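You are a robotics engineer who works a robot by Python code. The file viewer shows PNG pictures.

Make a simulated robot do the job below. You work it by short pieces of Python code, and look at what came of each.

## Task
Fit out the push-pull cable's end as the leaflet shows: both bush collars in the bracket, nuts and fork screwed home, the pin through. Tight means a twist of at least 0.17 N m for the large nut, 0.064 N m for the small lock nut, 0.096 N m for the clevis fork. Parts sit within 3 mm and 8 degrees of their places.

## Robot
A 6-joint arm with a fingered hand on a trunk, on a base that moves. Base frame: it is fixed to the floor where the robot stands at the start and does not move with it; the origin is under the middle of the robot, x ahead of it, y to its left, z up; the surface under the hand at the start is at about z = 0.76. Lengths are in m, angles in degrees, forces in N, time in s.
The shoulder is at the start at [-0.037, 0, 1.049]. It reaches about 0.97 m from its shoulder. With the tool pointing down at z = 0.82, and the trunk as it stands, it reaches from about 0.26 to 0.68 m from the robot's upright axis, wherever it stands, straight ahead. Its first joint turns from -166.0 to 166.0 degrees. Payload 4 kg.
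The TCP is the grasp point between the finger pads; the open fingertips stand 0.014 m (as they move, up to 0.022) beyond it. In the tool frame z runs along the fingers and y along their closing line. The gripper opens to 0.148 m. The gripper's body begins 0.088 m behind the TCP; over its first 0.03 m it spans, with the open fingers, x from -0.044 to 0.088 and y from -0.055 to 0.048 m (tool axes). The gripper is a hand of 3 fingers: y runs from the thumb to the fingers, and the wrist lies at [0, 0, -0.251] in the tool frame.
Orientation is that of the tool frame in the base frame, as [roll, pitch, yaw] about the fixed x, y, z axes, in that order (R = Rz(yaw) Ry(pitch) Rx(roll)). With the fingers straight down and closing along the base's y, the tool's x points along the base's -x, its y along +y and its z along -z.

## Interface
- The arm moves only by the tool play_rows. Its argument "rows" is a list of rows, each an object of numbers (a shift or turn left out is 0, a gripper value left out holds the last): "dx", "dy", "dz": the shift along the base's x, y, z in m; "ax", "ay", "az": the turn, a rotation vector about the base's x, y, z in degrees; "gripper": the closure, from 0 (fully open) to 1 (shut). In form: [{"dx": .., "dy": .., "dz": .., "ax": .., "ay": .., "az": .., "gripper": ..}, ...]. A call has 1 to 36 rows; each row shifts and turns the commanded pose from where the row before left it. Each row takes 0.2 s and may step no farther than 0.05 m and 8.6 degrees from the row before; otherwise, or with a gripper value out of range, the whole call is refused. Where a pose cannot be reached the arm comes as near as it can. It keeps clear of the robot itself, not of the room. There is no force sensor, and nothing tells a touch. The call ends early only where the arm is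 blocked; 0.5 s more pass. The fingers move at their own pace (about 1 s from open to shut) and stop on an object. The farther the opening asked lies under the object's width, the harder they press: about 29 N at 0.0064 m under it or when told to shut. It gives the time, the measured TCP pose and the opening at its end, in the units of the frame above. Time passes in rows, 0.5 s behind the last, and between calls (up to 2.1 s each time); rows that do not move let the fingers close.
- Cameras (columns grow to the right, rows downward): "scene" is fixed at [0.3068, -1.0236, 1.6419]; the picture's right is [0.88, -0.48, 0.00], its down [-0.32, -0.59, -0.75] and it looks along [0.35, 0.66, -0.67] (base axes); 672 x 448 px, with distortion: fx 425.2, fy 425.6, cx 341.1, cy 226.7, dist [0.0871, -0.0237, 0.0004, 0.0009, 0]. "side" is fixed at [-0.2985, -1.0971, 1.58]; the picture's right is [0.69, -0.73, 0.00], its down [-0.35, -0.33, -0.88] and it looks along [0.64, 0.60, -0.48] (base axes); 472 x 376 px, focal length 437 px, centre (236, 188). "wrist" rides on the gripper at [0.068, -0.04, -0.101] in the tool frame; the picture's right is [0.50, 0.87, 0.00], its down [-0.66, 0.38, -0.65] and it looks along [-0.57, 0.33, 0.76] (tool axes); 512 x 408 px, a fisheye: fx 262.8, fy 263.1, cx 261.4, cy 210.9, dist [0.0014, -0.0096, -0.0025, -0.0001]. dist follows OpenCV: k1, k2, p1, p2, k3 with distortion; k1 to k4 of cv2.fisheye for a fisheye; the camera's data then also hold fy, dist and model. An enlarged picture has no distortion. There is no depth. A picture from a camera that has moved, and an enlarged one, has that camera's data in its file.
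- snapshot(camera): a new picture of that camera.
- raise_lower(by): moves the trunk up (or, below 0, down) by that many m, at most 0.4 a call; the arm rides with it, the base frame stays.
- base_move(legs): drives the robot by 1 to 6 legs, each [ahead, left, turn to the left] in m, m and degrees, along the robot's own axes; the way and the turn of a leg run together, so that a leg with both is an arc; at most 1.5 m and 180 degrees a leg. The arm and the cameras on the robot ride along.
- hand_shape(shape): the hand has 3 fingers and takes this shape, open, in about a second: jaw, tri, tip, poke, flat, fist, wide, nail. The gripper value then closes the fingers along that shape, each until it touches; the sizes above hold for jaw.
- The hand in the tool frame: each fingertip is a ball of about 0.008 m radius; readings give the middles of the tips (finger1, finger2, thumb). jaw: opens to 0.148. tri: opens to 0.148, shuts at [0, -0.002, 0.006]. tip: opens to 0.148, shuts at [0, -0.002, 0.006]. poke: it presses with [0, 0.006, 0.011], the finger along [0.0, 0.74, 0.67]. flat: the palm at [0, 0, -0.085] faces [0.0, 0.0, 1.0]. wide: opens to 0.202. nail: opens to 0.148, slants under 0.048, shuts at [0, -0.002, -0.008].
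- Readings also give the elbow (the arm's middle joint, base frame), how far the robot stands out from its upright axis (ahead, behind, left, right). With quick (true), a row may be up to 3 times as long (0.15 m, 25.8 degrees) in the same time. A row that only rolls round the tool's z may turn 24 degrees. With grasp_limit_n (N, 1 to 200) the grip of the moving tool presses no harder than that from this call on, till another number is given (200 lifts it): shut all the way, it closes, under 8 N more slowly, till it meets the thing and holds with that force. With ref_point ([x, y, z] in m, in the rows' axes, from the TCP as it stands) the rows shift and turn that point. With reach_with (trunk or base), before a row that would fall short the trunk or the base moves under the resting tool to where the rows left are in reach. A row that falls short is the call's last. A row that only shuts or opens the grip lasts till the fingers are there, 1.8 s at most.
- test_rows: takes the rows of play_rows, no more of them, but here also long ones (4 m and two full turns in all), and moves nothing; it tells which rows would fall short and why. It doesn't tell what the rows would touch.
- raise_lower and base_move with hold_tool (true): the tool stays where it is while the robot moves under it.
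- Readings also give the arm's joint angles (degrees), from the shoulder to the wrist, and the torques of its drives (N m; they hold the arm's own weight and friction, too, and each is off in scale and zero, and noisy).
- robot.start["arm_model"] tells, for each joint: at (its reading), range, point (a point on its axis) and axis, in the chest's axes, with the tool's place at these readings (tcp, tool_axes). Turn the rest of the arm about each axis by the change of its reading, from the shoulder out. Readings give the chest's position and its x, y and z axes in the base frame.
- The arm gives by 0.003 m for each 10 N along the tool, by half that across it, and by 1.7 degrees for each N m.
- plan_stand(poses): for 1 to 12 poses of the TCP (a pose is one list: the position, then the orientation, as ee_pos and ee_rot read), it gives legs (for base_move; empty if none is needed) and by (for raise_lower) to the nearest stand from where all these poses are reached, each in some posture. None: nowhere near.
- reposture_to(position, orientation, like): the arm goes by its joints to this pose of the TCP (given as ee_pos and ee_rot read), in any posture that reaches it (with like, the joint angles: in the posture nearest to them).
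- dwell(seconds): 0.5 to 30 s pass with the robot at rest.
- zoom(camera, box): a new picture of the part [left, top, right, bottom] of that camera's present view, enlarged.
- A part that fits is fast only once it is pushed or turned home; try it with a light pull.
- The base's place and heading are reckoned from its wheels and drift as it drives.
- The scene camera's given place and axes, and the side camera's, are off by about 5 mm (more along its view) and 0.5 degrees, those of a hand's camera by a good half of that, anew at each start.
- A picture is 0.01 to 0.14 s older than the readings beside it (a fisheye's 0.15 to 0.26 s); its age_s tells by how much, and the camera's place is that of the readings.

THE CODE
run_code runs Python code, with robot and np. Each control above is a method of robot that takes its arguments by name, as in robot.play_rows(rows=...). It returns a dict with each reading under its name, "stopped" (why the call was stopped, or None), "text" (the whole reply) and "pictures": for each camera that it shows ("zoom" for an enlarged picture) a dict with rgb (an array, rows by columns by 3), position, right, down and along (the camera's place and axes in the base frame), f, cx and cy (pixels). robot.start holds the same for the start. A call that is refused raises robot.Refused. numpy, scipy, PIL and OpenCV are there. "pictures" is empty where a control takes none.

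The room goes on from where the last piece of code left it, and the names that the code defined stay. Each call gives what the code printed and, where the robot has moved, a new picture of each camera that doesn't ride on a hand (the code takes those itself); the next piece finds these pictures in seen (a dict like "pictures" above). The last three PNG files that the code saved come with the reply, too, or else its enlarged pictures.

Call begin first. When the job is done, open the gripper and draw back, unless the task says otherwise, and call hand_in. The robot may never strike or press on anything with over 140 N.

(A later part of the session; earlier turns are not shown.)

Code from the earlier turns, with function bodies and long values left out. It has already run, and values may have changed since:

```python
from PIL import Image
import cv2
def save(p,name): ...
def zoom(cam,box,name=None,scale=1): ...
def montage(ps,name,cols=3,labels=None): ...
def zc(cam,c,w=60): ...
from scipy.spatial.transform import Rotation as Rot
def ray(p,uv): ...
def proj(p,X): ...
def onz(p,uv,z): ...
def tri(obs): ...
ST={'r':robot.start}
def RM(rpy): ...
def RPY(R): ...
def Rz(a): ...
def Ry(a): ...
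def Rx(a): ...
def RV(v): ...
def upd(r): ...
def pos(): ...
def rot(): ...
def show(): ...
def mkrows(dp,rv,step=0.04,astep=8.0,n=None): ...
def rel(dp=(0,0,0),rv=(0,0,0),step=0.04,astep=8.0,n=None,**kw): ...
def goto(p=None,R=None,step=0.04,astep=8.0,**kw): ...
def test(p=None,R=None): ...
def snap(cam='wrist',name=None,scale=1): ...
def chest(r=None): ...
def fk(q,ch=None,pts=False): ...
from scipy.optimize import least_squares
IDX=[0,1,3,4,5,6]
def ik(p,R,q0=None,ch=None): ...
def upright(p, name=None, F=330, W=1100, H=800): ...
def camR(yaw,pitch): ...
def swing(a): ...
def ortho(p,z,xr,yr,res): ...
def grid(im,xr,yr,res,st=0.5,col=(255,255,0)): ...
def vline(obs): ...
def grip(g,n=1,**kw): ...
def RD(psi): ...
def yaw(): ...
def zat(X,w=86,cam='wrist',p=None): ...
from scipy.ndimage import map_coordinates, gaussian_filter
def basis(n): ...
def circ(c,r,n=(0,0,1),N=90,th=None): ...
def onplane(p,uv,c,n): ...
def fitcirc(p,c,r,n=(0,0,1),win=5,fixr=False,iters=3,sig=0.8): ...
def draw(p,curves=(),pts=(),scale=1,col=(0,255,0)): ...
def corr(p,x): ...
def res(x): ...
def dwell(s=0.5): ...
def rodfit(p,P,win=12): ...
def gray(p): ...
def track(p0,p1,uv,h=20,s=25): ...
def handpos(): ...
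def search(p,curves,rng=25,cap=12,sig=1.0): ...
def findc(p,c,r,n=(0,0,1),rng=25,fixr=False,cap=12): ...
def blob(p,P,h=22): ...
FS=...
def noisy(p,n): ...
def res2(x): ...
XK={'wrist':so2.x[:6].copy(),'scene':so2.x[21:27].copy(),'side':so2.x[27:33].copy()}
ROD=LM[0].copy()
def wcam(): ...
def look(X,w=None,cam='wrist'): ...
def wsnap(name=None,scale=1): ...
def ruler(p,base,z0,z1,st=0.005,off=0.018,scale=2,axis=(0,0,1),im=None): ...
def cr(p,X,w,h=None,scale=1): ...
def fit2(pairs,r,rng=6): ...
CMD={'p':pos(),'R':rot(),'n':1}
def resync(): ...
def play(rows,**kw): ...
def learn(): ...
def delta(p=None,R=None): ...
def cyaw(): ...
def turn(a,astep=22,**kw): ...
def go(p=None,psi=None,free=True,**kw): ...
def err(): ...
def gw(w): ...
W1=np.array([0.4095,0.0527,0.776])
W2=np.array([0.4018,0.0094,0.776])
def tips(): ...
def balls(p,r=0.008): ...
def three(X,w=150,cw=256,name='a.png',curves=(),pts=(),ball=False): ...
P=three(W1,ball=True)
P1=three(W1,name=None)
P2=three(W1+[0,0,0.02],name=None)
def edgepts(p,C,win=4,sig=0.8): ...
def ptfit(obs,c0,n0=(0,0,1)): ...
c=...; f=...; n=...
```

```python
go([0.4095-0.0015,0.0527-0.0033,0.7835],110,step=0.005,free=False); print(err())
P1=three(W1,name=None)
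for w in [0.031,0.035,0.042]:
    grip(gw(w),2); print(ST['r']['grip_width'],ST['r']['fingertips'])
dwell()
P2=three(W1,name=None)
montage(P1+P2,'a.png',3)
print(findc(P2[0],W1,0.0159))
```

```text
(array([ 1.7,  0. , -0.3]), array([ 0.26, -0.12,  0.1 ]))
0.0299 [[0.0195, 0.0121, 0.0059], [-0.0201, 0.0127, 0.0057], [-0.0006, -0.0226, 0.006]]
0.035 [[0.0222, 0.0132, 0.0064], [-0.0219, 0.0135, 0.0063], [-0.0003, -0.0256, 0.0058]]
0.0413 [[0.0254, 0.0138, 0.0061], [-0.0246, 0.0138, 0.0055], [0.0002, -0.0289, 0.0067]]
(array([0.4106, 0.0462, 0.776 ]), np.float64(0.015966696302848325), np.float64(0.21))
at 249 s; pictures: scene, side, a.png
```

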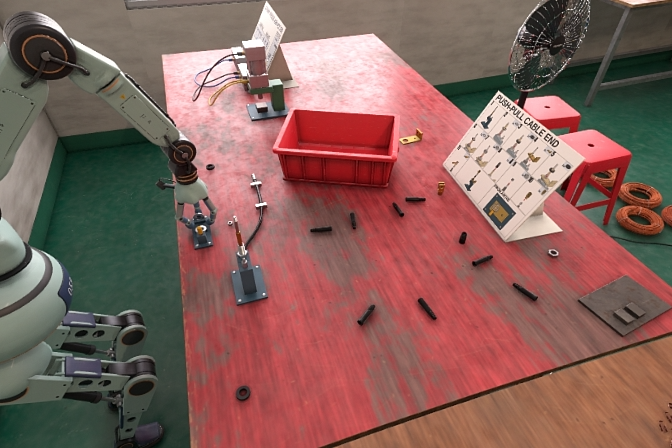

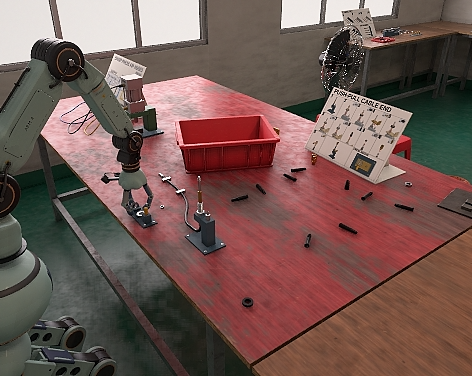

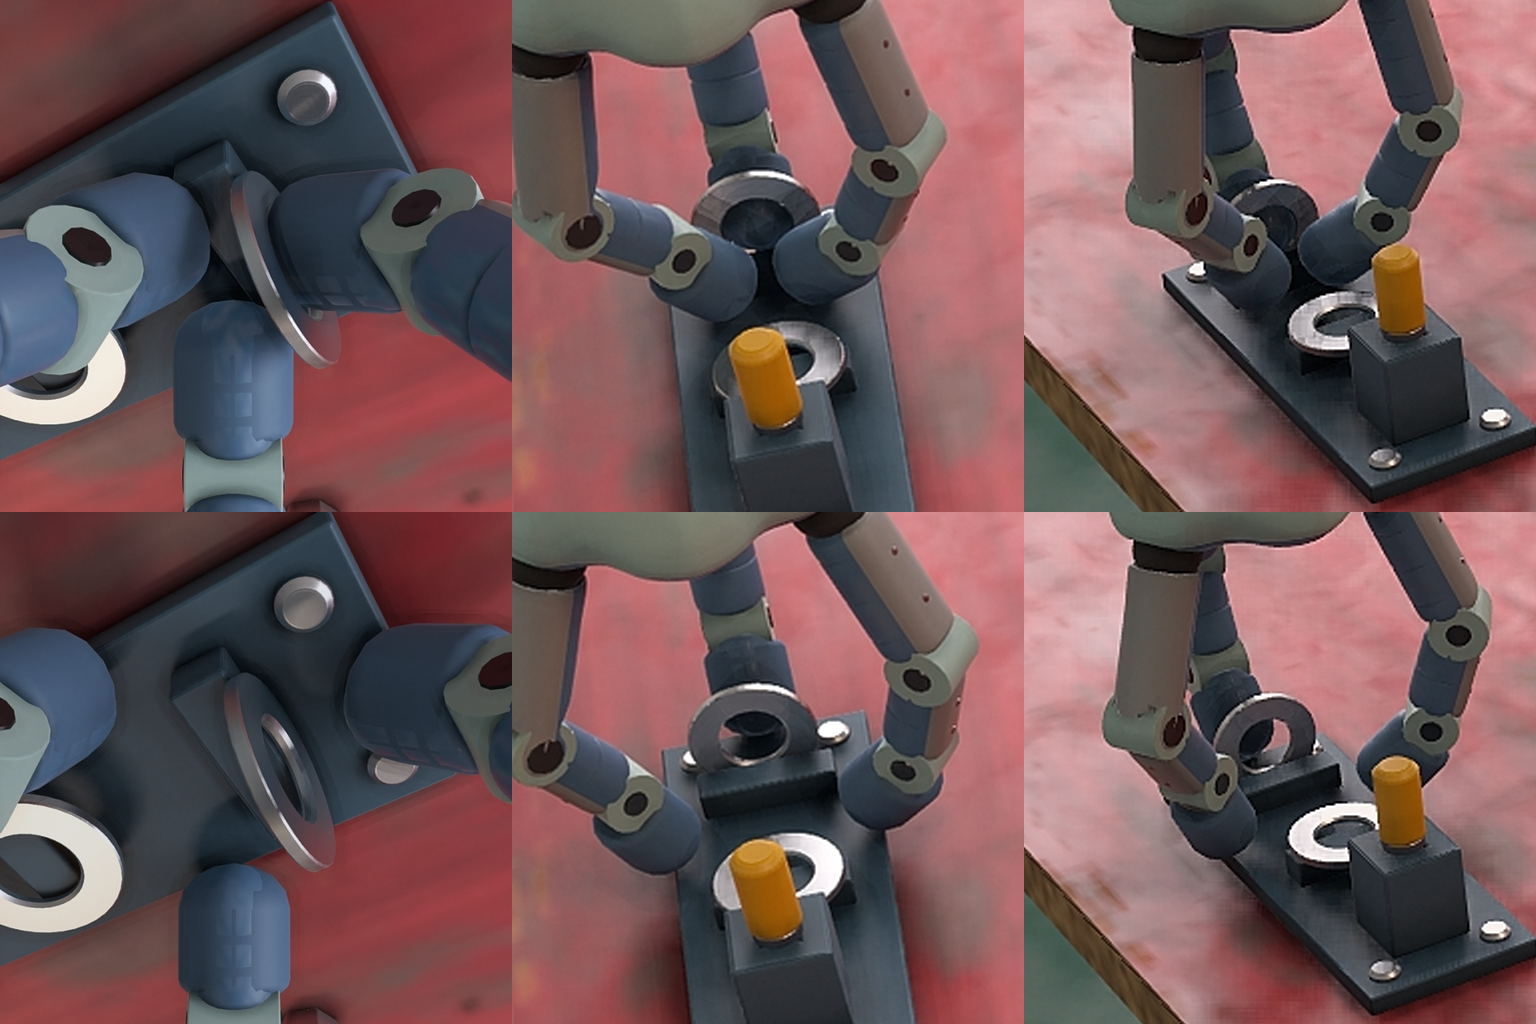

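```python
grip(gw(0.06),2); go([0.4095,0.0527,0.83],110,step=0.01)
grip(gw(0.12))
go([0.4095,0.0527,0.83],140)
Pa=three(W1+[0,0.005,0.005],w=110,cw=160,name=None)
go([0.4095,0.0527,0.83],70)
Pb=three(W1+[0,0.005,0.005],w=110,cw=160,name=None)
montage([Pa[0],Pb[0],Pb[1],Pb[2]],'a.png',2)
```

```text
at 256 s; pictures: scene, side, a.png
```

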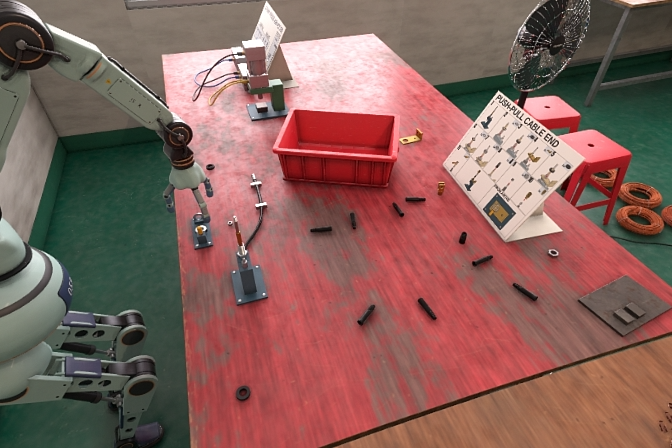

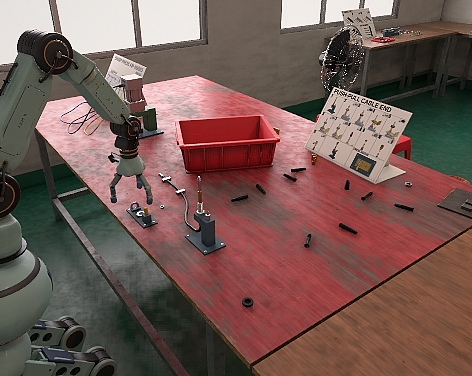

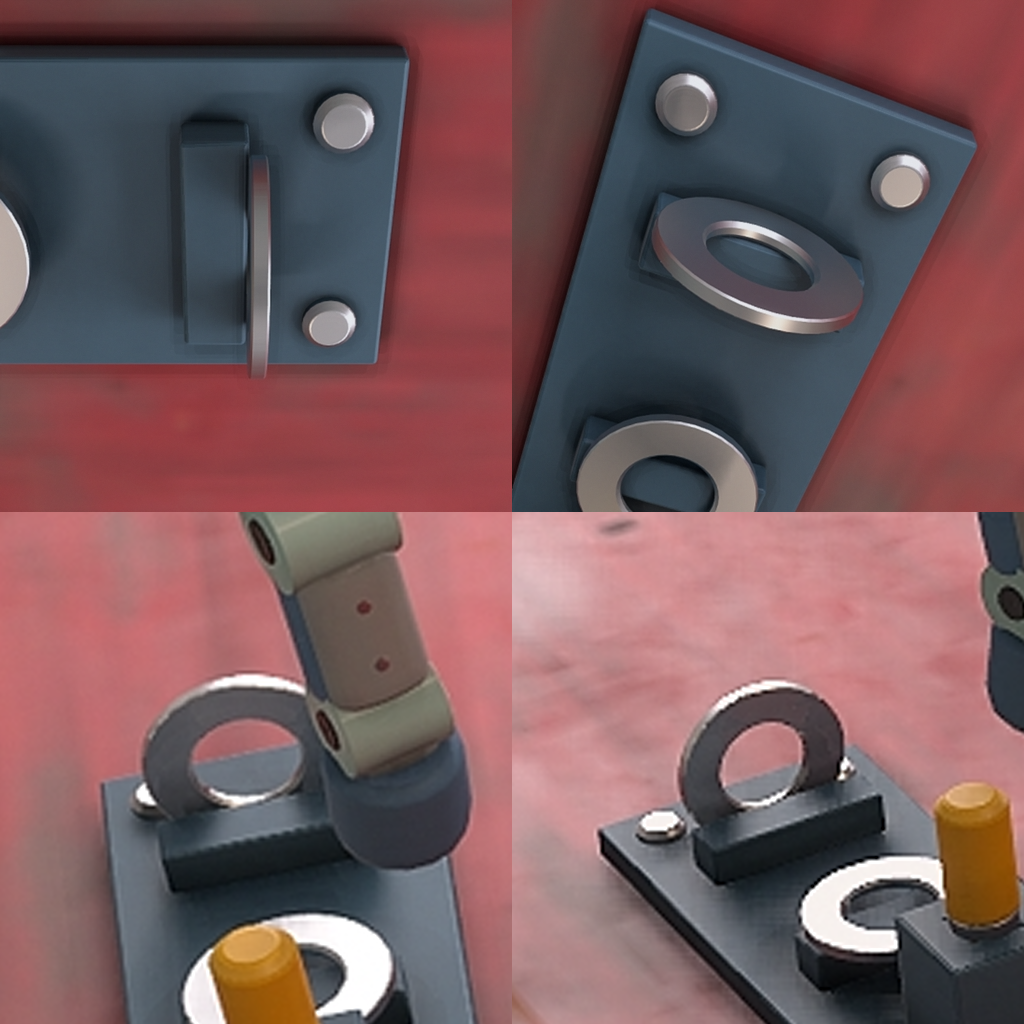

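```python
ob=[(Pb[0],(247,260-0)),(Pa[0],(259,262))]
print('rail corner top',tri([(Pa[0],(247,136)),(Pb[0],(146,210))]),tri([(Pa[0],(182,137)),(Pb[0],(128,272))]))
print('plate corner',tri([(Pa[0],(406,60)),(Pb[0],(137,27))]),tri([(Pa[0],(377,362)),(Pb[0],(463,146))]))
print('bolt top',tri([(Pa[0],(345,127)),(Pb[0],(172,109))]),tri([(Pa[0],(328,327)),(Pb[0],(390,187))]))
ny=np.array([np.cos(np.radians(79.7)),np.sin(np.radians(79.7)),0])
c,n,f=ptfit([(Pb[0],0.0159,0,np.array([(143,232),(175,201),(250,205),(320,245),(348,300),(300,321),(200,292)],float)),
 (Pb[2],0.0159,-0.0025,np.array([(173,275),(195,215),(262,177),(320,205),(332,245)],float))],[0.4105,0.06,0.782],ny)
print(c,n,f)
grip(gw(0.042)); go([W2[0],W2[1],0.83],110); go([W2[0],W2[1],0.7835],110,step=0.01)
out=[]
for z in [0.7815,0.780]:
    go([W2[0],W2[1],z],110,free=False); print(err(),ST['r']['fingertips'],ST['r']['joint torques'])
    P=three(W2,name=None); cc,rr,sc=findc(P[0],W2,0.0159); print(cc-pos(),rr,sc); out+=[draw(p,balls(p)) for p in P]
montage(out,'a.png',3)
```

```text
rail corner top (array([0.3932, 0.0596, 0.7708]), [0.27, 0.27]) (array([0.3914, 0.0503, 0.7726]), [0.72, 0.72])
plate corner (array([0.3888, 0.0835, 0.7647]), [0.27, 0.27]) (array([0.439 , 0.0749, 0.7647]), [0.13, 0.13])
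bolt top (array([0.3954, 0.074 , 0.768 ]), [0.05, 0.05]) (array([0.4295, 0.0675, 0.7663]), [0.1, 0.1])
[0.409  0.06   0.7815] [0.1469 0.9891 0.0121] [ 0.9  2.  -2.5  0.9  1.4 -0.5  0.1 -1.   0.8  1.  -2.4  1.3]
(array([-0.6, -1.2, -0.5]), array([-0.13,  0.06, -0.3 ])) [[0.0249, 0.0152, 0.0063], [-0.0256, 0.0143, 0.0059], [0.0, -0.0292, 0.006]] [0.12, -22.32, 0.6, -2.86, -0.01, 0.0, 0.02]
[-0.0006  0.0014 -0.005 ] 0.01561857394190261 0.99
(array([-0.4, -1. ,  0.5]), array([-0.06, -0.13, -0.3 ])) [[0.0248, 0.0139, 0.0056], [-0.0256, 0.0143, 0.0059], [0.0, -0.0292, 0.006]] [0.32, -20.19, 0.46, -2.22, -0.09, -0.02, 0.02]
[-0.0003  0.001  -0.0045] 0.015949719952746855 1.0
at 265 s; pictures: scene, side, a.png
```

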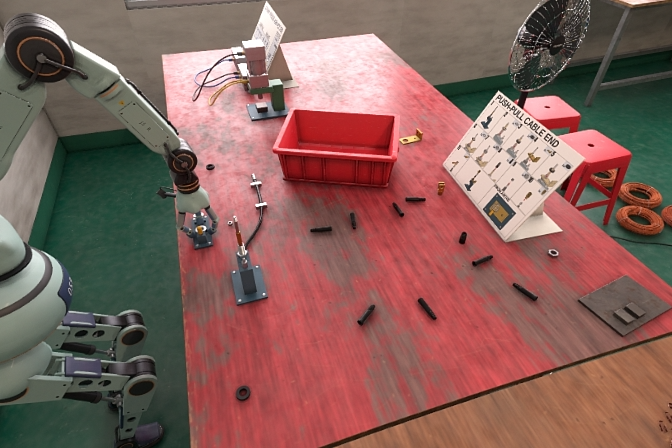

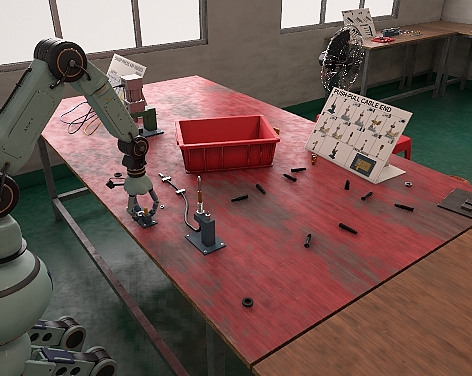

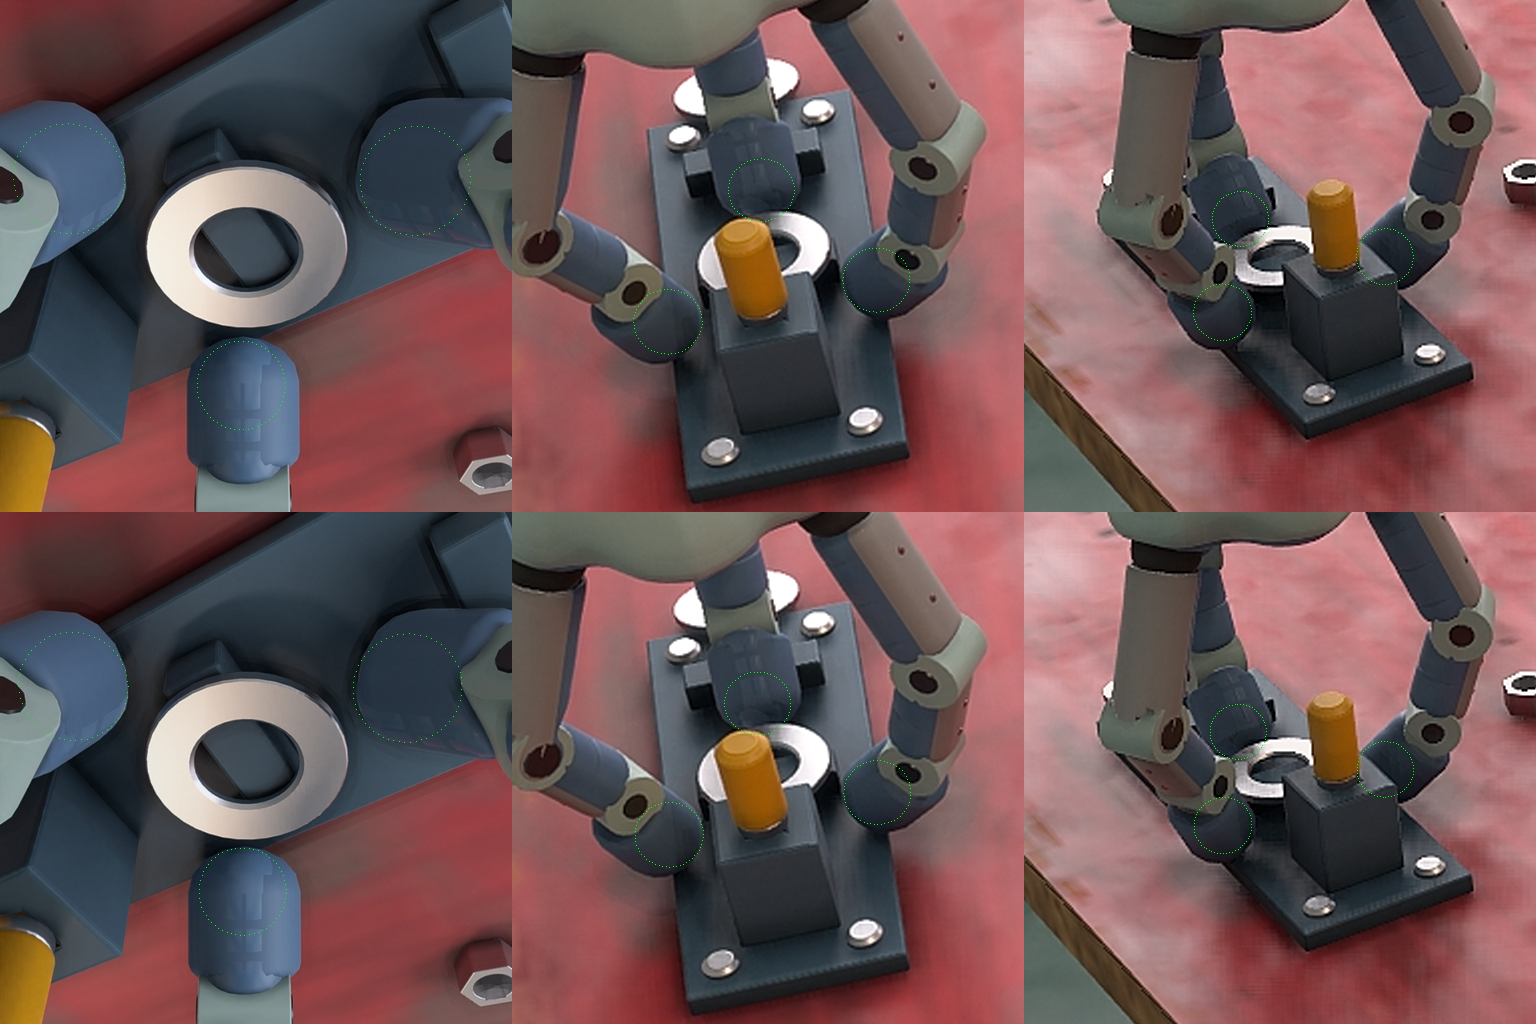

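```python
out=[]
for w in [0.037,0.033,0.0295]:
    grip(gw(w),2); dwell(); print(ST['r']['grip_width'],ST['r']['fingertips'],ST['r']['joint torques'],err())
    P=three(W2,name=None); out+=[draw(p,balls(p)) for p in P]
montage(out,'a.png',3)
```

```text
0.0347 [[0.0203, 0.0118, 0.0051], [-0.0206, 0.0127, 0.005], [0.0004, -0.0241, 0.0046]] [0.16, -20.97, 0.47, -2.45, -0.01, 0.05, 0.01] (array([ 0. , -1.1,  0.9]), array([-0.13,  0.06, -0.3 ]))
0.0349 [[0.0201, 0.0105, 0.0048], [-0.0193, 0.0117, 0.0051], [0.0004, -0.0241, 0.0043]] [0.13, -20.64, 0.35, -2.2, 0.03, 0.0, -0.01] (array([ 0.2, -1.1,  0.6]), array([-0.13,  0.06, -0.3 ]))
0.0327 [[0.0181, 0.0108, 0.0054], [-0.018, 0.0099, 0.0051], [0.0004, -0.0229, 0.0046]] [-0.07, -21.33, 0.57, -3.06, 0.09, -0.39, 0.01] (array([-0.3, -1.2,  0.5]), array([-0.16,  0.15, -0.3 ]))
at 269 s; pictures: scene, side, a.png
```

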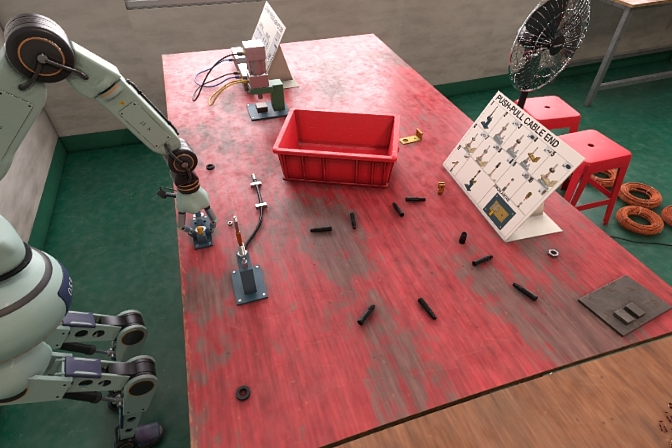

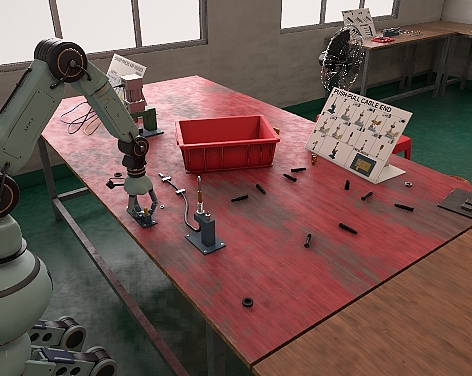

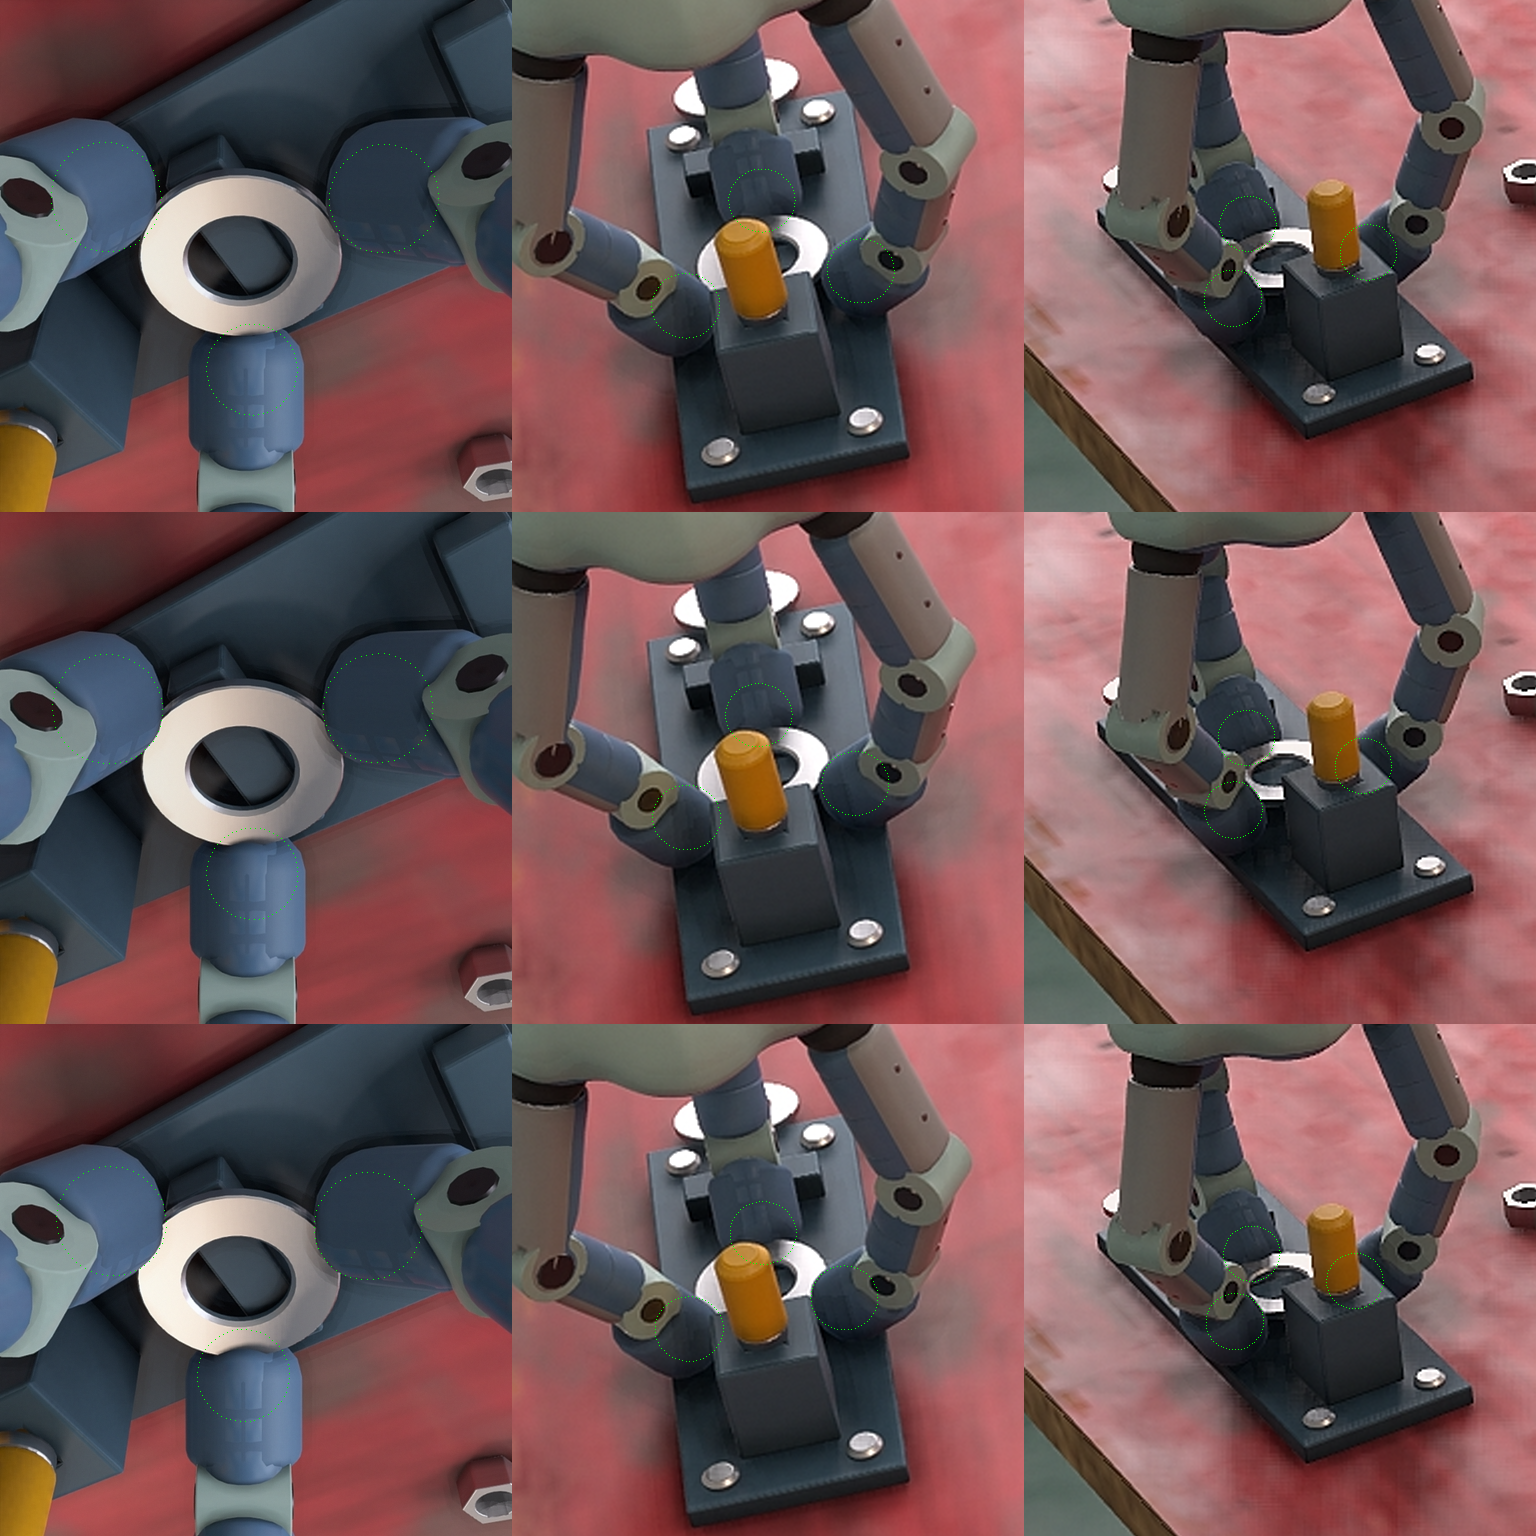

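```python
out=[]
for dz in [0.004,0.016]:
    rel((0,0,dz),step=0.002); dwell(1); print(ST['r']['grip_width'],ST['r']['fingertips'],ST['r']['joint torques'],err())
    P=three(pos()-[0,0,0.005],name=None); out+=[draw(p,balls(p)) for p in P]
montage(out,'a.png',3)
```

```text
0.0327 [[0.0181, 0.0108, 0.0054], [-0.018, 0.0099, 0.0051], [0.0004, -0.0229, 0.0046]] [0.21, -22.25, 0.55, -2.95, 0.0, -0.02, 0.02] (array([ 0. , -0.9,  1. ]), array([-0. , -0. , -0.3]))
0.0318 [[0.0187, 0.0116, 0.0052], [-0.018, 0.0099, 0.0051], [0.0004, -0.0229, 0.0046]] [0.07, -21.83, 0.48, -3.19, 0.0, -0.01, 0.04] (array([ 0.6, -1. , -1.3]), array([-0. , -0. , -0.3]))
at 274 s; pictures: scene, side, a.png
```

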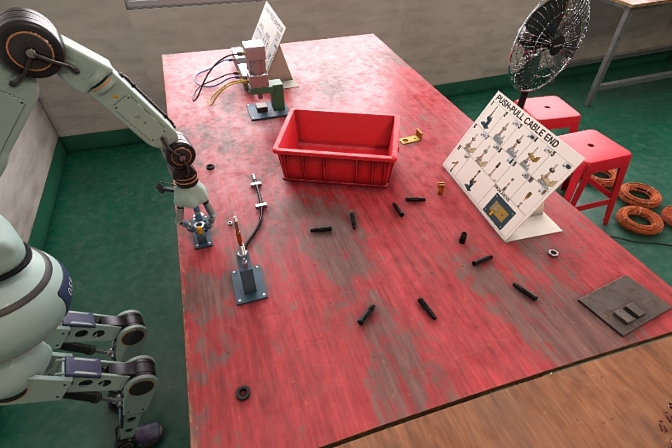

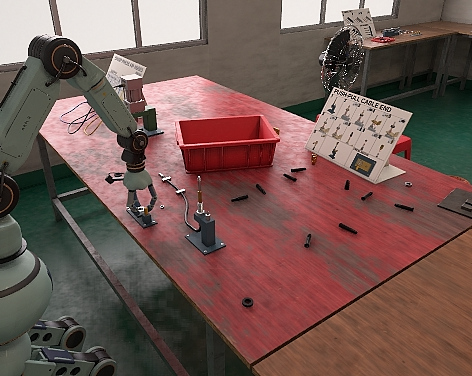

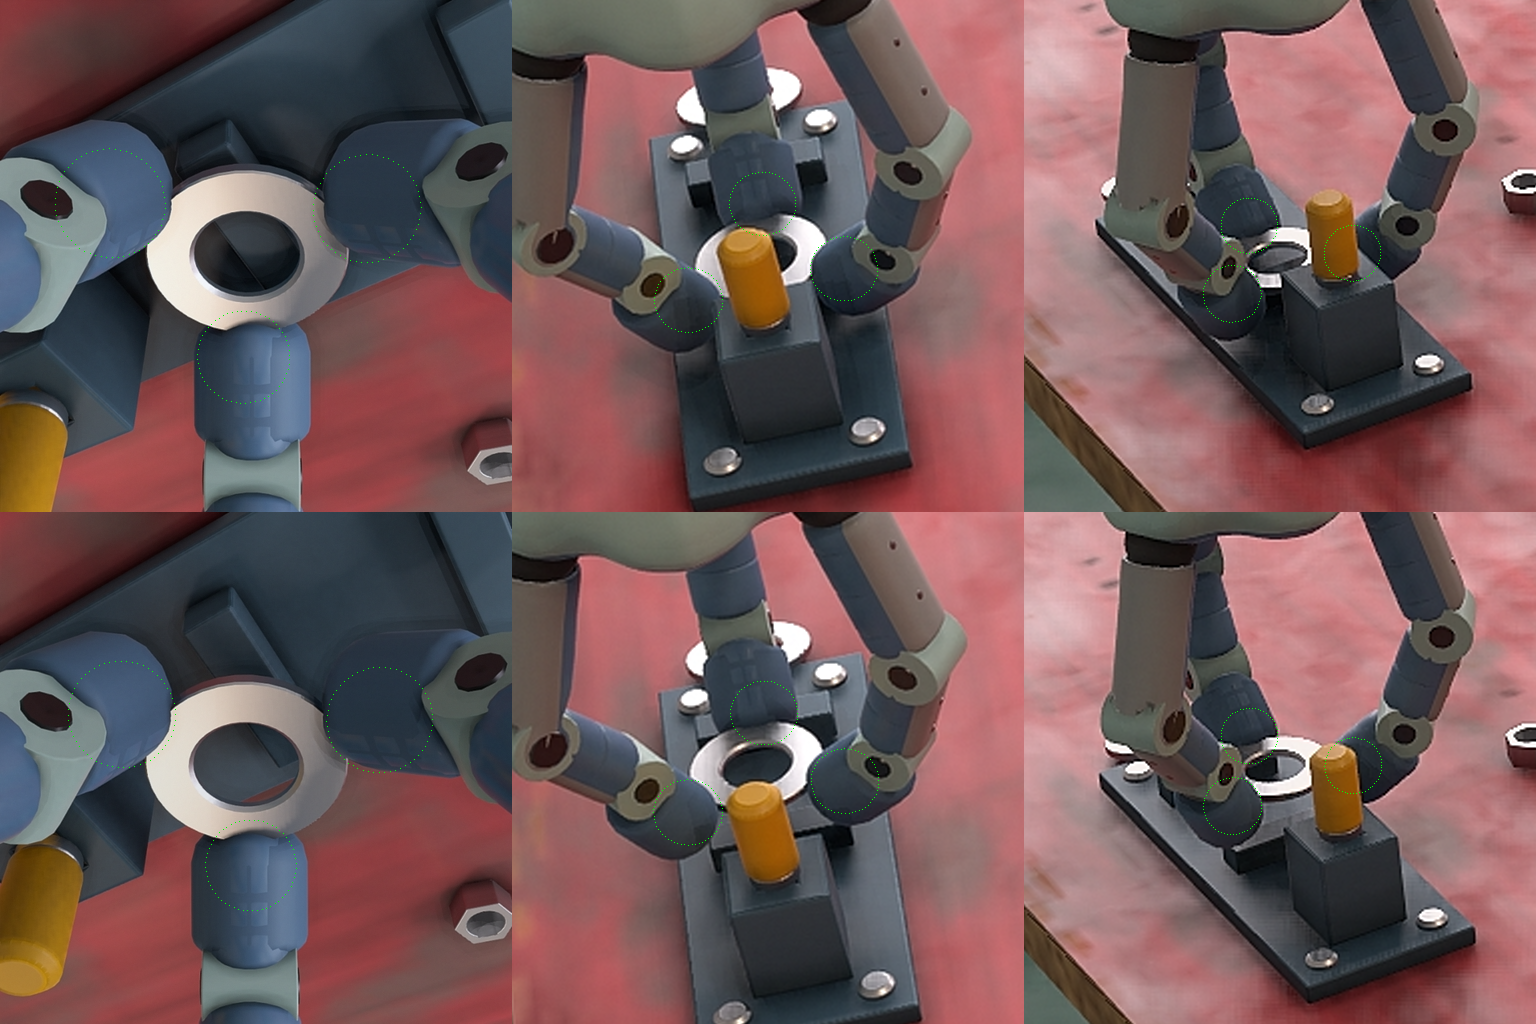

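```python
go([W2[0],W2[1],1.02],110,step=0.02); go([ROD[0],ROD[1],1.02],110,step=0.02); go([ROD[0],ROD[1],0.996],110,step=0.01)
print(ST['r']['grip_width'],ST['r']['fingertips'],ST['r']['joint torques'],err())
def mfit(specs,c0,n0=(0,0,1),tilt=True,iters=3,win=6,prior=None):
    """fit one set of coaxial circles to several pictures. specs: (picture, radius, offset along axis, angle range or None)"""
    c=np.array(c0,float); n=np.array(n0,float)
    for it in range(iters):
        ob=[]
        for p,r,h,th in specs:
            t=np.linspace(0,2*np.pi,72,endpoint=False) if th is None else np.radians(np.linspace(th[0],th[1],40))
            C=circ(c+h*n,r,n,th=t); sc=p['f']/np.linalg.norm(c-p['position'])/1000
            E,ok,Nn=edgepts(p,C,win=max(2,win*sc/10/(1+it)))
            ob.append((p,r,h,t[ok],E[ok],Nn[ok],sc))
        def f(x):
            cc=c+x[:3]/1000; nn=RV([x[3],x[4],0])@n; out=[]
            for p,r,h,t,E,Nn,sc in ob:
                out+=list(np.sum((proj(p,circ(cc+h*nn,r,nn,th=t))-E)*Nn,1)/max(1,sc/6))
            return np.r_[out,x[3:]*(0.05 if tilt else 100),x[:3]*0.05]
        s=least_squares(f,np.zeros(5),loss='cauchy',f_scale=0.6); c=c+s.x[:3]/1000; n=RV([s.x[3],s.x[4],0])@n
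    return c,n
Xw=pos()-[0,0,0.005]
P=three(Xw,w=110,cw=160,name=None)
c,r,sc=findc(P[0],Xw,0.0159); print(c-pos(),r,sc)
c,n=mfit([(P[0],0.0159,0,None),(P[0],0.0089,0,None)],c); print(c-pos(),n)
cr_,r,sc=findc(P[0],ROD,0.00304,rng=15); print('rod',cr_,r,sc,cr_-c)
montage([draw(p,[circ(c,0.0159,n),circ(c,0.0089,n),circ(ROD,0.00304)]) for p in P],'a.png',3)
```

```text
0.0318 [[0.0183, 0.0098, 0.0047], [-0.018, 0.0099, 0.0051], [0.0004, -0.0229, 0.0046]] [1.95, -23.72, 0.27, -4.97, -0.01, 0.05, 0.0] (array([-0. ,  0.3, -0.2]), array([-0.03,  0.09, -0.27]))
[-0.0001 -0.0009 -0.005 ] 0.015777323412577367 0.76
[-0.0001 -0.0007 -0.0051] [0.0104 0.0114 0.9999]
rod [ 0.459  -0.2333  0.9838] 0.0029676692989048254 1.0 [-0.0002 -0.0005 -0.0069]
at 282 s; pictures: scene, side, a.png
```

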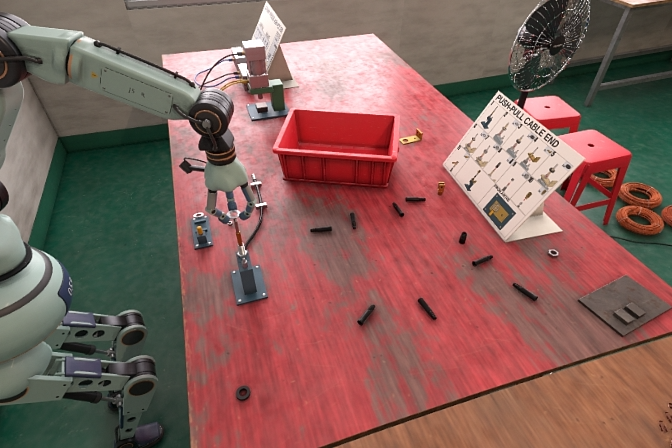

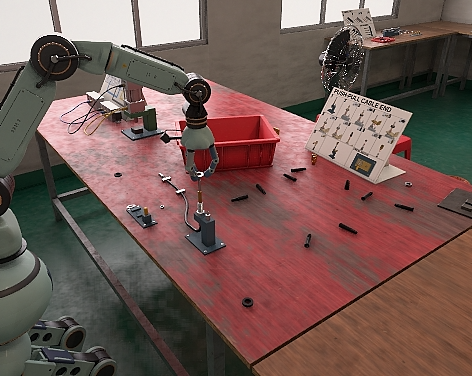

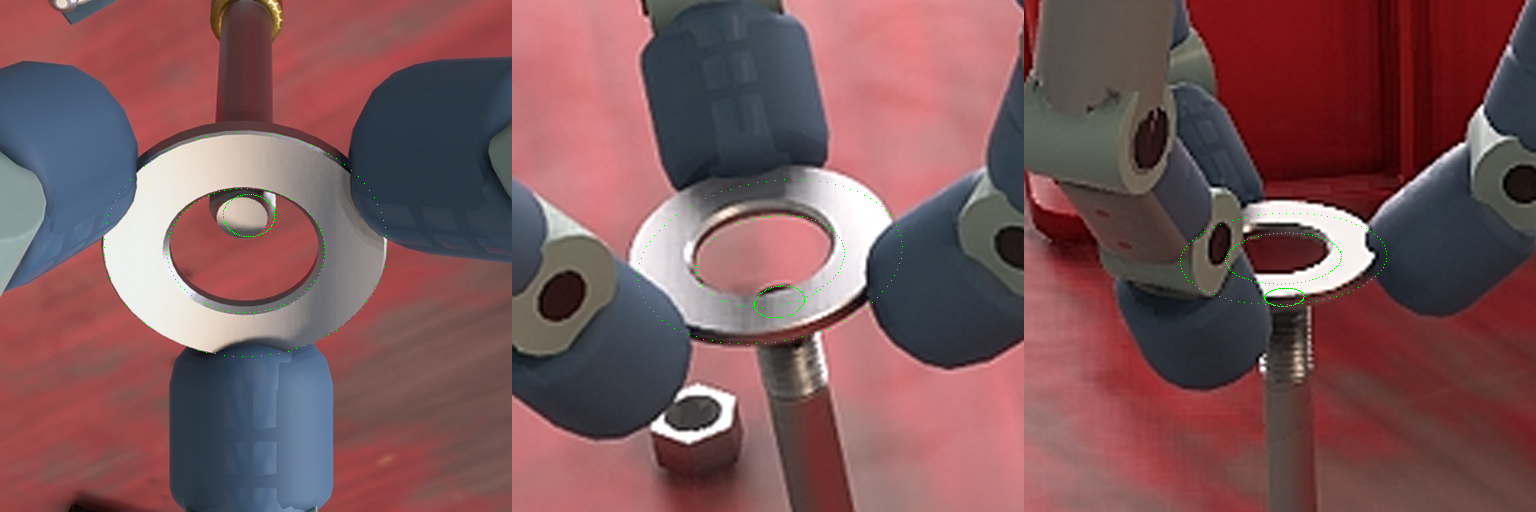

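```python
def tq(): return np.array(ST['r']['joint torques'])
def jac():
    q=ST['r']['joint angles']; ch=chest(); p0,R0_=fk(q,ch); J=[]
    for i in IDX:
        q2=np.array(q,float); q2[i]+=0.01; p1,R1=fk(q2,ch)
        J.append(np.r_[p1-p0,Rot.from_matrix(R1@R0_.T).as_rotvec()]/np.radians(0.01))
    return np.array(J)
def force(t0):
    """force on the tool at the TCP (base axes) from the change of the drive torques"""
    J=jac(); d=(tq()-t0)[IDX]; w=np.array([1/0.6,1/1.0,1/0.25,1/0.04,1/0.04,0])
    return -np.linalg.lstsq(J[:,:3]*w[:,None],d*w,rcond=None)[0]
go([ROD[0]+0.0005,ROD[1],0.95],110,step=0.008); print(tq())
go([ROD[0]+0.0005,ROD[1],0.92],110,step=0.008); print(tq())
go([ROD[0]+0.0005,ROD[1],0.908],110,step=0.004); T0=tq(); print(T0,err())
Xw=pos()-[0,0,0.005]
P=three(Xw,w=110,cw=160,name=None)
Q=cr(look(ROD,cam='side'),ROD,160,160,3.2)
montage(P+[Q],'a.png',4)
```

```text
[  2.1  -24.51   0.46  -4.88  -0.06   0.     0.02]
[  2.1  -25.14   0.4   -4.69  -0.04  -0.01   0.02]
[  2.06 -24.85   0.63  -4.58  -0.03   0.03   0.01] (array([-0.5, -0.2,  1. ]), array([-0.15,  0.14,  0.09]))
at 287 s; pictures: scene, side
```

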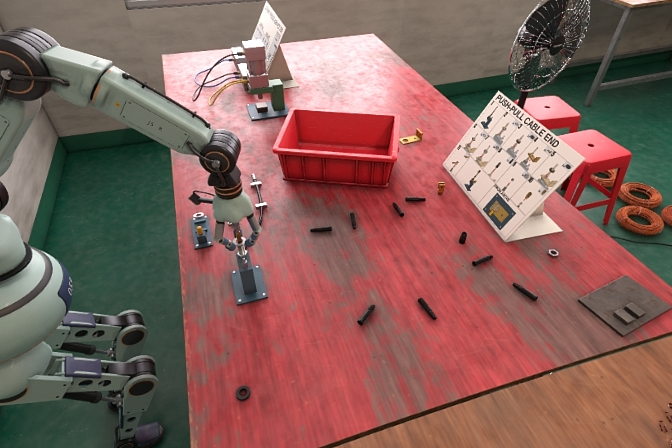

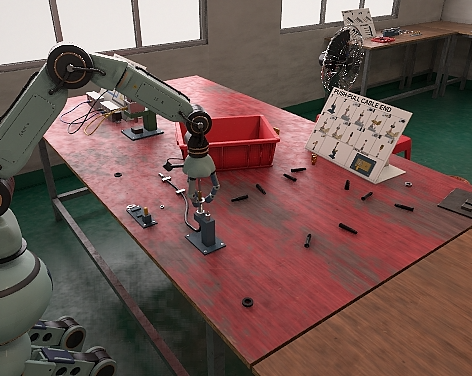

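View /workdir/runs/start0/a.png

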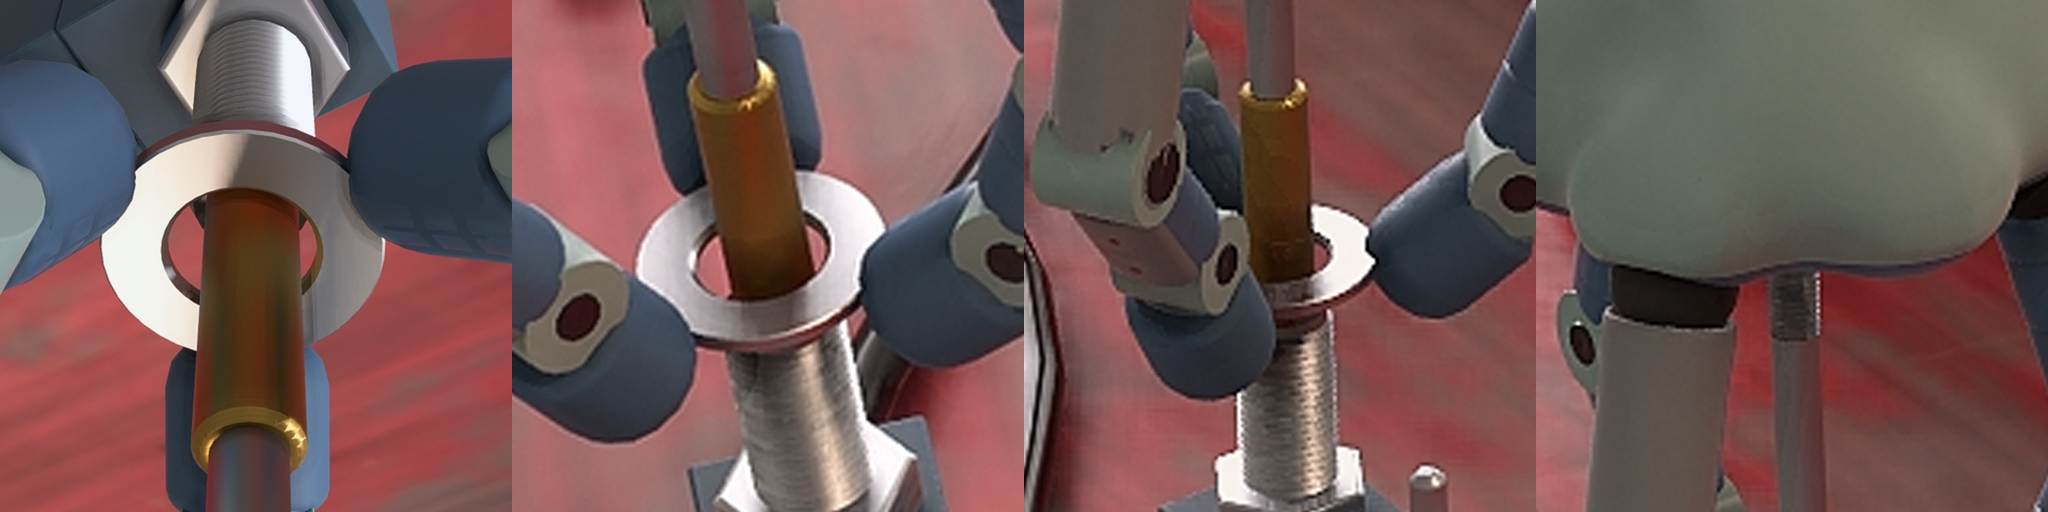

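```python
def montage(ps,name,cols=3):
    ims=[np.asarray(p['rgb'] if isinstance(p,dict) else p).astype(np.uint8) for p in ps]
    h=max(i.shape[0] for i in ims); w=max(i.shape[1] for i in ims)
    rows=(len(ims)+cols-1)//cols
    M=np.zeros((rows*h,cols*w,3),np.uint8)
    for k,i in enumerate(ims):
        M[(k//cols)*h:(k//cols)*h+i.shape[0],(k%cols)*w:(k%cols)*w+i.shape[1]]=i
    s=min(1,1536/max(M.shape[:2]))
    if s<1: M=cv2.resize(M,None,fx=s,fy=s,interpolation=cv2.INTER_AREA)
    Image.fromarray(M).save(name)
def latdir(p,X):
    v=np.array(X)-p['position']; l=np.array([v[1],-v[0],0]); return l/np.linalg.norm(l)
def axisfit(p,X,z0,z1,r,rng=0.003,cap=25):
    """sideways offset (m) of an upright cylinder from X, by its two outlines"""
    l=latdir(p,X); im=gaussian_filter(np.asarray(p['rgb']).astype(np.float32),(0.7,0.7,0))
    zs=np.linspace(z0,z1,25); s=np.arange(-r-rng-0.001,r+rng+0.001,0.00005)
    Pn=np.array([X[0],X[1],0])+zs[:,None,None]*np.array([0,0,1.])+s[None,:,None]*l
    U=proj(p,Pn.reshape(-1,3)).reshape(len(zs),len(s),2)
    V=np.stack([map_coordinates(im[...,k],[U[...,1],U[...,0]],order=1,mode='nearest') for k in range(3)],-1)
    k=max(1,int(round(np.linalg.norm(np.array(X)-p['position'])/p['f']/0.00005)))
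    G=np.linalg.norm(V[:,2*k:]-V[:,:-2*k],axis=2); G=np.mean(cap*np.tanh(G/cap),0); s=s[k:-k]
    ds=np.arange(-rng,rng,0.00002); best=None
    for rr in r+np.arange(-0.0003,0.00031,0.00005):
        sc=np.interp(ds-rr,s,G)+np.interp(ds+rr,s,G); i=sc.argmax()
        if best is None or sc[i]>best[0]: best=(sc[i],ds[i],rr)
    return best[1],l,best[2]
print(axisfit(P[0],ROD,0.905,0.93,0.0054),axisfit(P[1],ROD,0.905,0.93,0.0054),axisfit(FS[2] and corr(FS[2],XK['side']),ROD,0.868,0.888,0.008))
rel((0.0007,0.0009,0)); 
for i in range(8):
    rel((0,0,-0.0015)); dwell(); F=force(T0); print(np.round(CMD['p'][2],4),err()[0],tq(),np.round(F,1))
    if F[2]>4 or np.linalg.norm(F[:2])>3: break
Xw=pos()-[0,0,0.005]
P=three(Xw,w=110,cw=160)
```

```text
(np.float64(0.00010000000000000807), array([-0.6508, -0.7592,  0.    ]), np.float64(0.0055000000000000005)) (np.float64(-5.999999999999235e-05), array([ 0.9825, -0.1863,  0.    ]), np.float64(0.00555)) (np.float64(7.806255641895632e-18), array([ 0.7526, -0.6584,  0.    ]), np.float64(0.0083))
0.9066 [ 0.8 -0.4  0.6] [  1.97 -24.89   0.4   -4.58  -0.03  -0.01   0.  ] [-0.1  0.1  0.2]
0.9051 [ 0.6 -0.4 -1. ] [  2.1  -25.39   0.47  -4.59  -0.07  -0.01   0.01] [-0.   0.2 -0. ]
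0.9036 [-0.2 -1.  -0.7] [  2.01 -25.35   0.48  -4.69  -0.02   0.02   0.02] [-0.1 -0.  -0.4]
0.9021 [ 0.3 -0.8 -1.1] [  1.86 -25.16   0.49  -4.58  -0.03   0.01   0.01] [-0.1  0.   0. ]
0.9006 [-0.2  0.4 -2.3] [  1.98 -25.03   0.39  -4.56  -0.02   0.     0.03] [-0.1  0.   0.2]
0.8991 [-0.3 -0.5 -1.2] [  2.06 -25.41   0.31  -4.55   0.01   0.01   0.02] [-0.2 -0.1  0. ]
0.8976 [ 0.3 -1.7 -1. ] [  2.   -25.24   0.44  -4.31  -0.05   0.     0.01] [-0.   0.1  0.7]
0.8961 [-0.3 -0.8 -0.6] [  1.95 -24.95   0.51  -4.36  -0.02   0.04   0.03] [ 0.  -0.1  0.5]
at 295 s; pictures: scene, side, a.png
```

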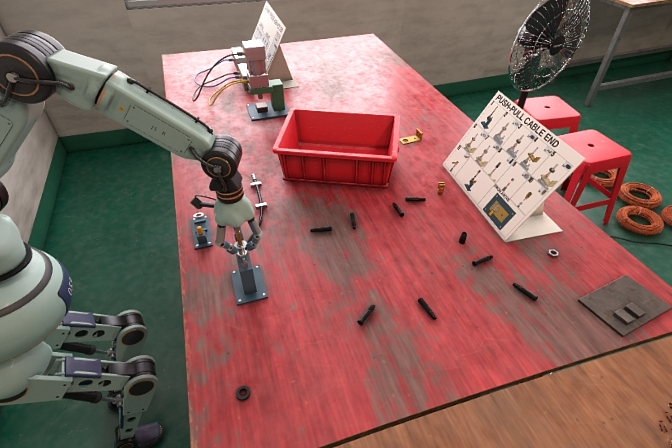

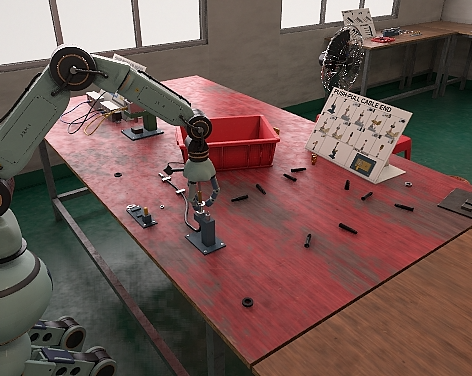

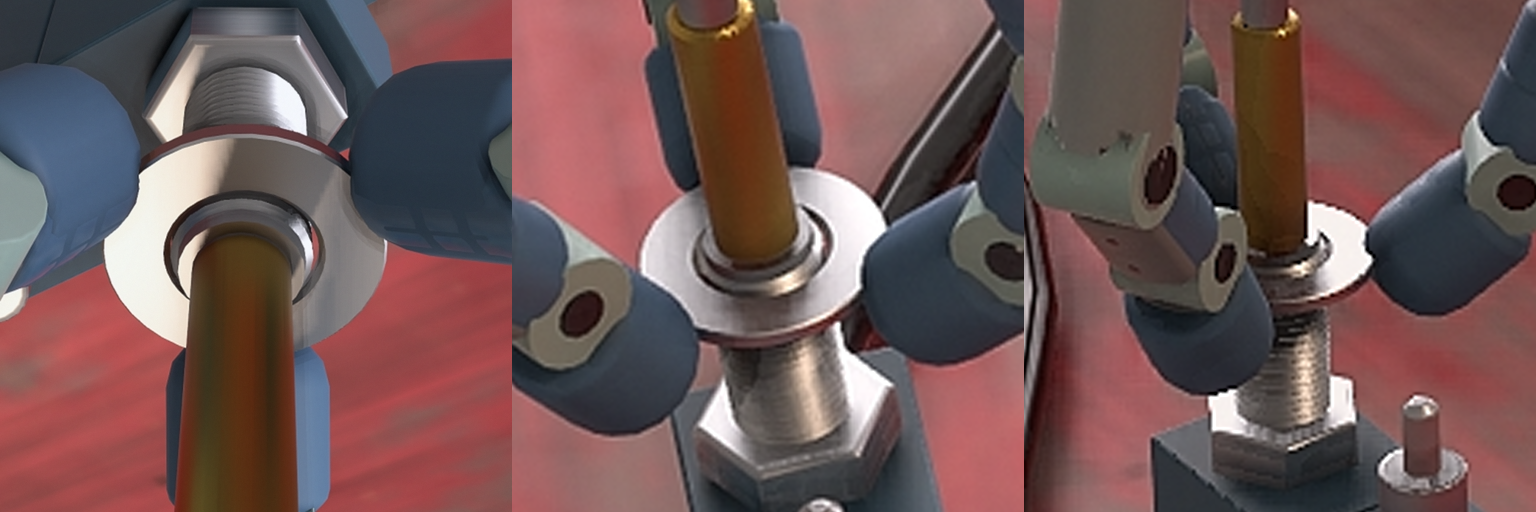

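```python
for i in range(12):
    rel((0,0,-0.0015)); dwell(); F=force(T0); print(np.round(CMD['p'][2],4),err()[0],tq(),np.round(F,1))
    if F[2]>3 or np.linalg.norm(F[:2])>3: break
Xw=pos()-[0,0,0.005]
P=three(Xw,w=110,cw=160)
```

```text
0.8946 [-1.   0.1 -0.2] [  1.82 -23.21   0.55  -3.98  -0.06   0.07   0.01] [0.2 0.1 2. ]
0.8931 [-1.  -0.   0.8] [  1.79 -21.96   0.44  -3.69  -0.01   0.07   0.02] [ 0.1 -0.2  3.3]
at 297 s; pictures: scene, side, a.png
```

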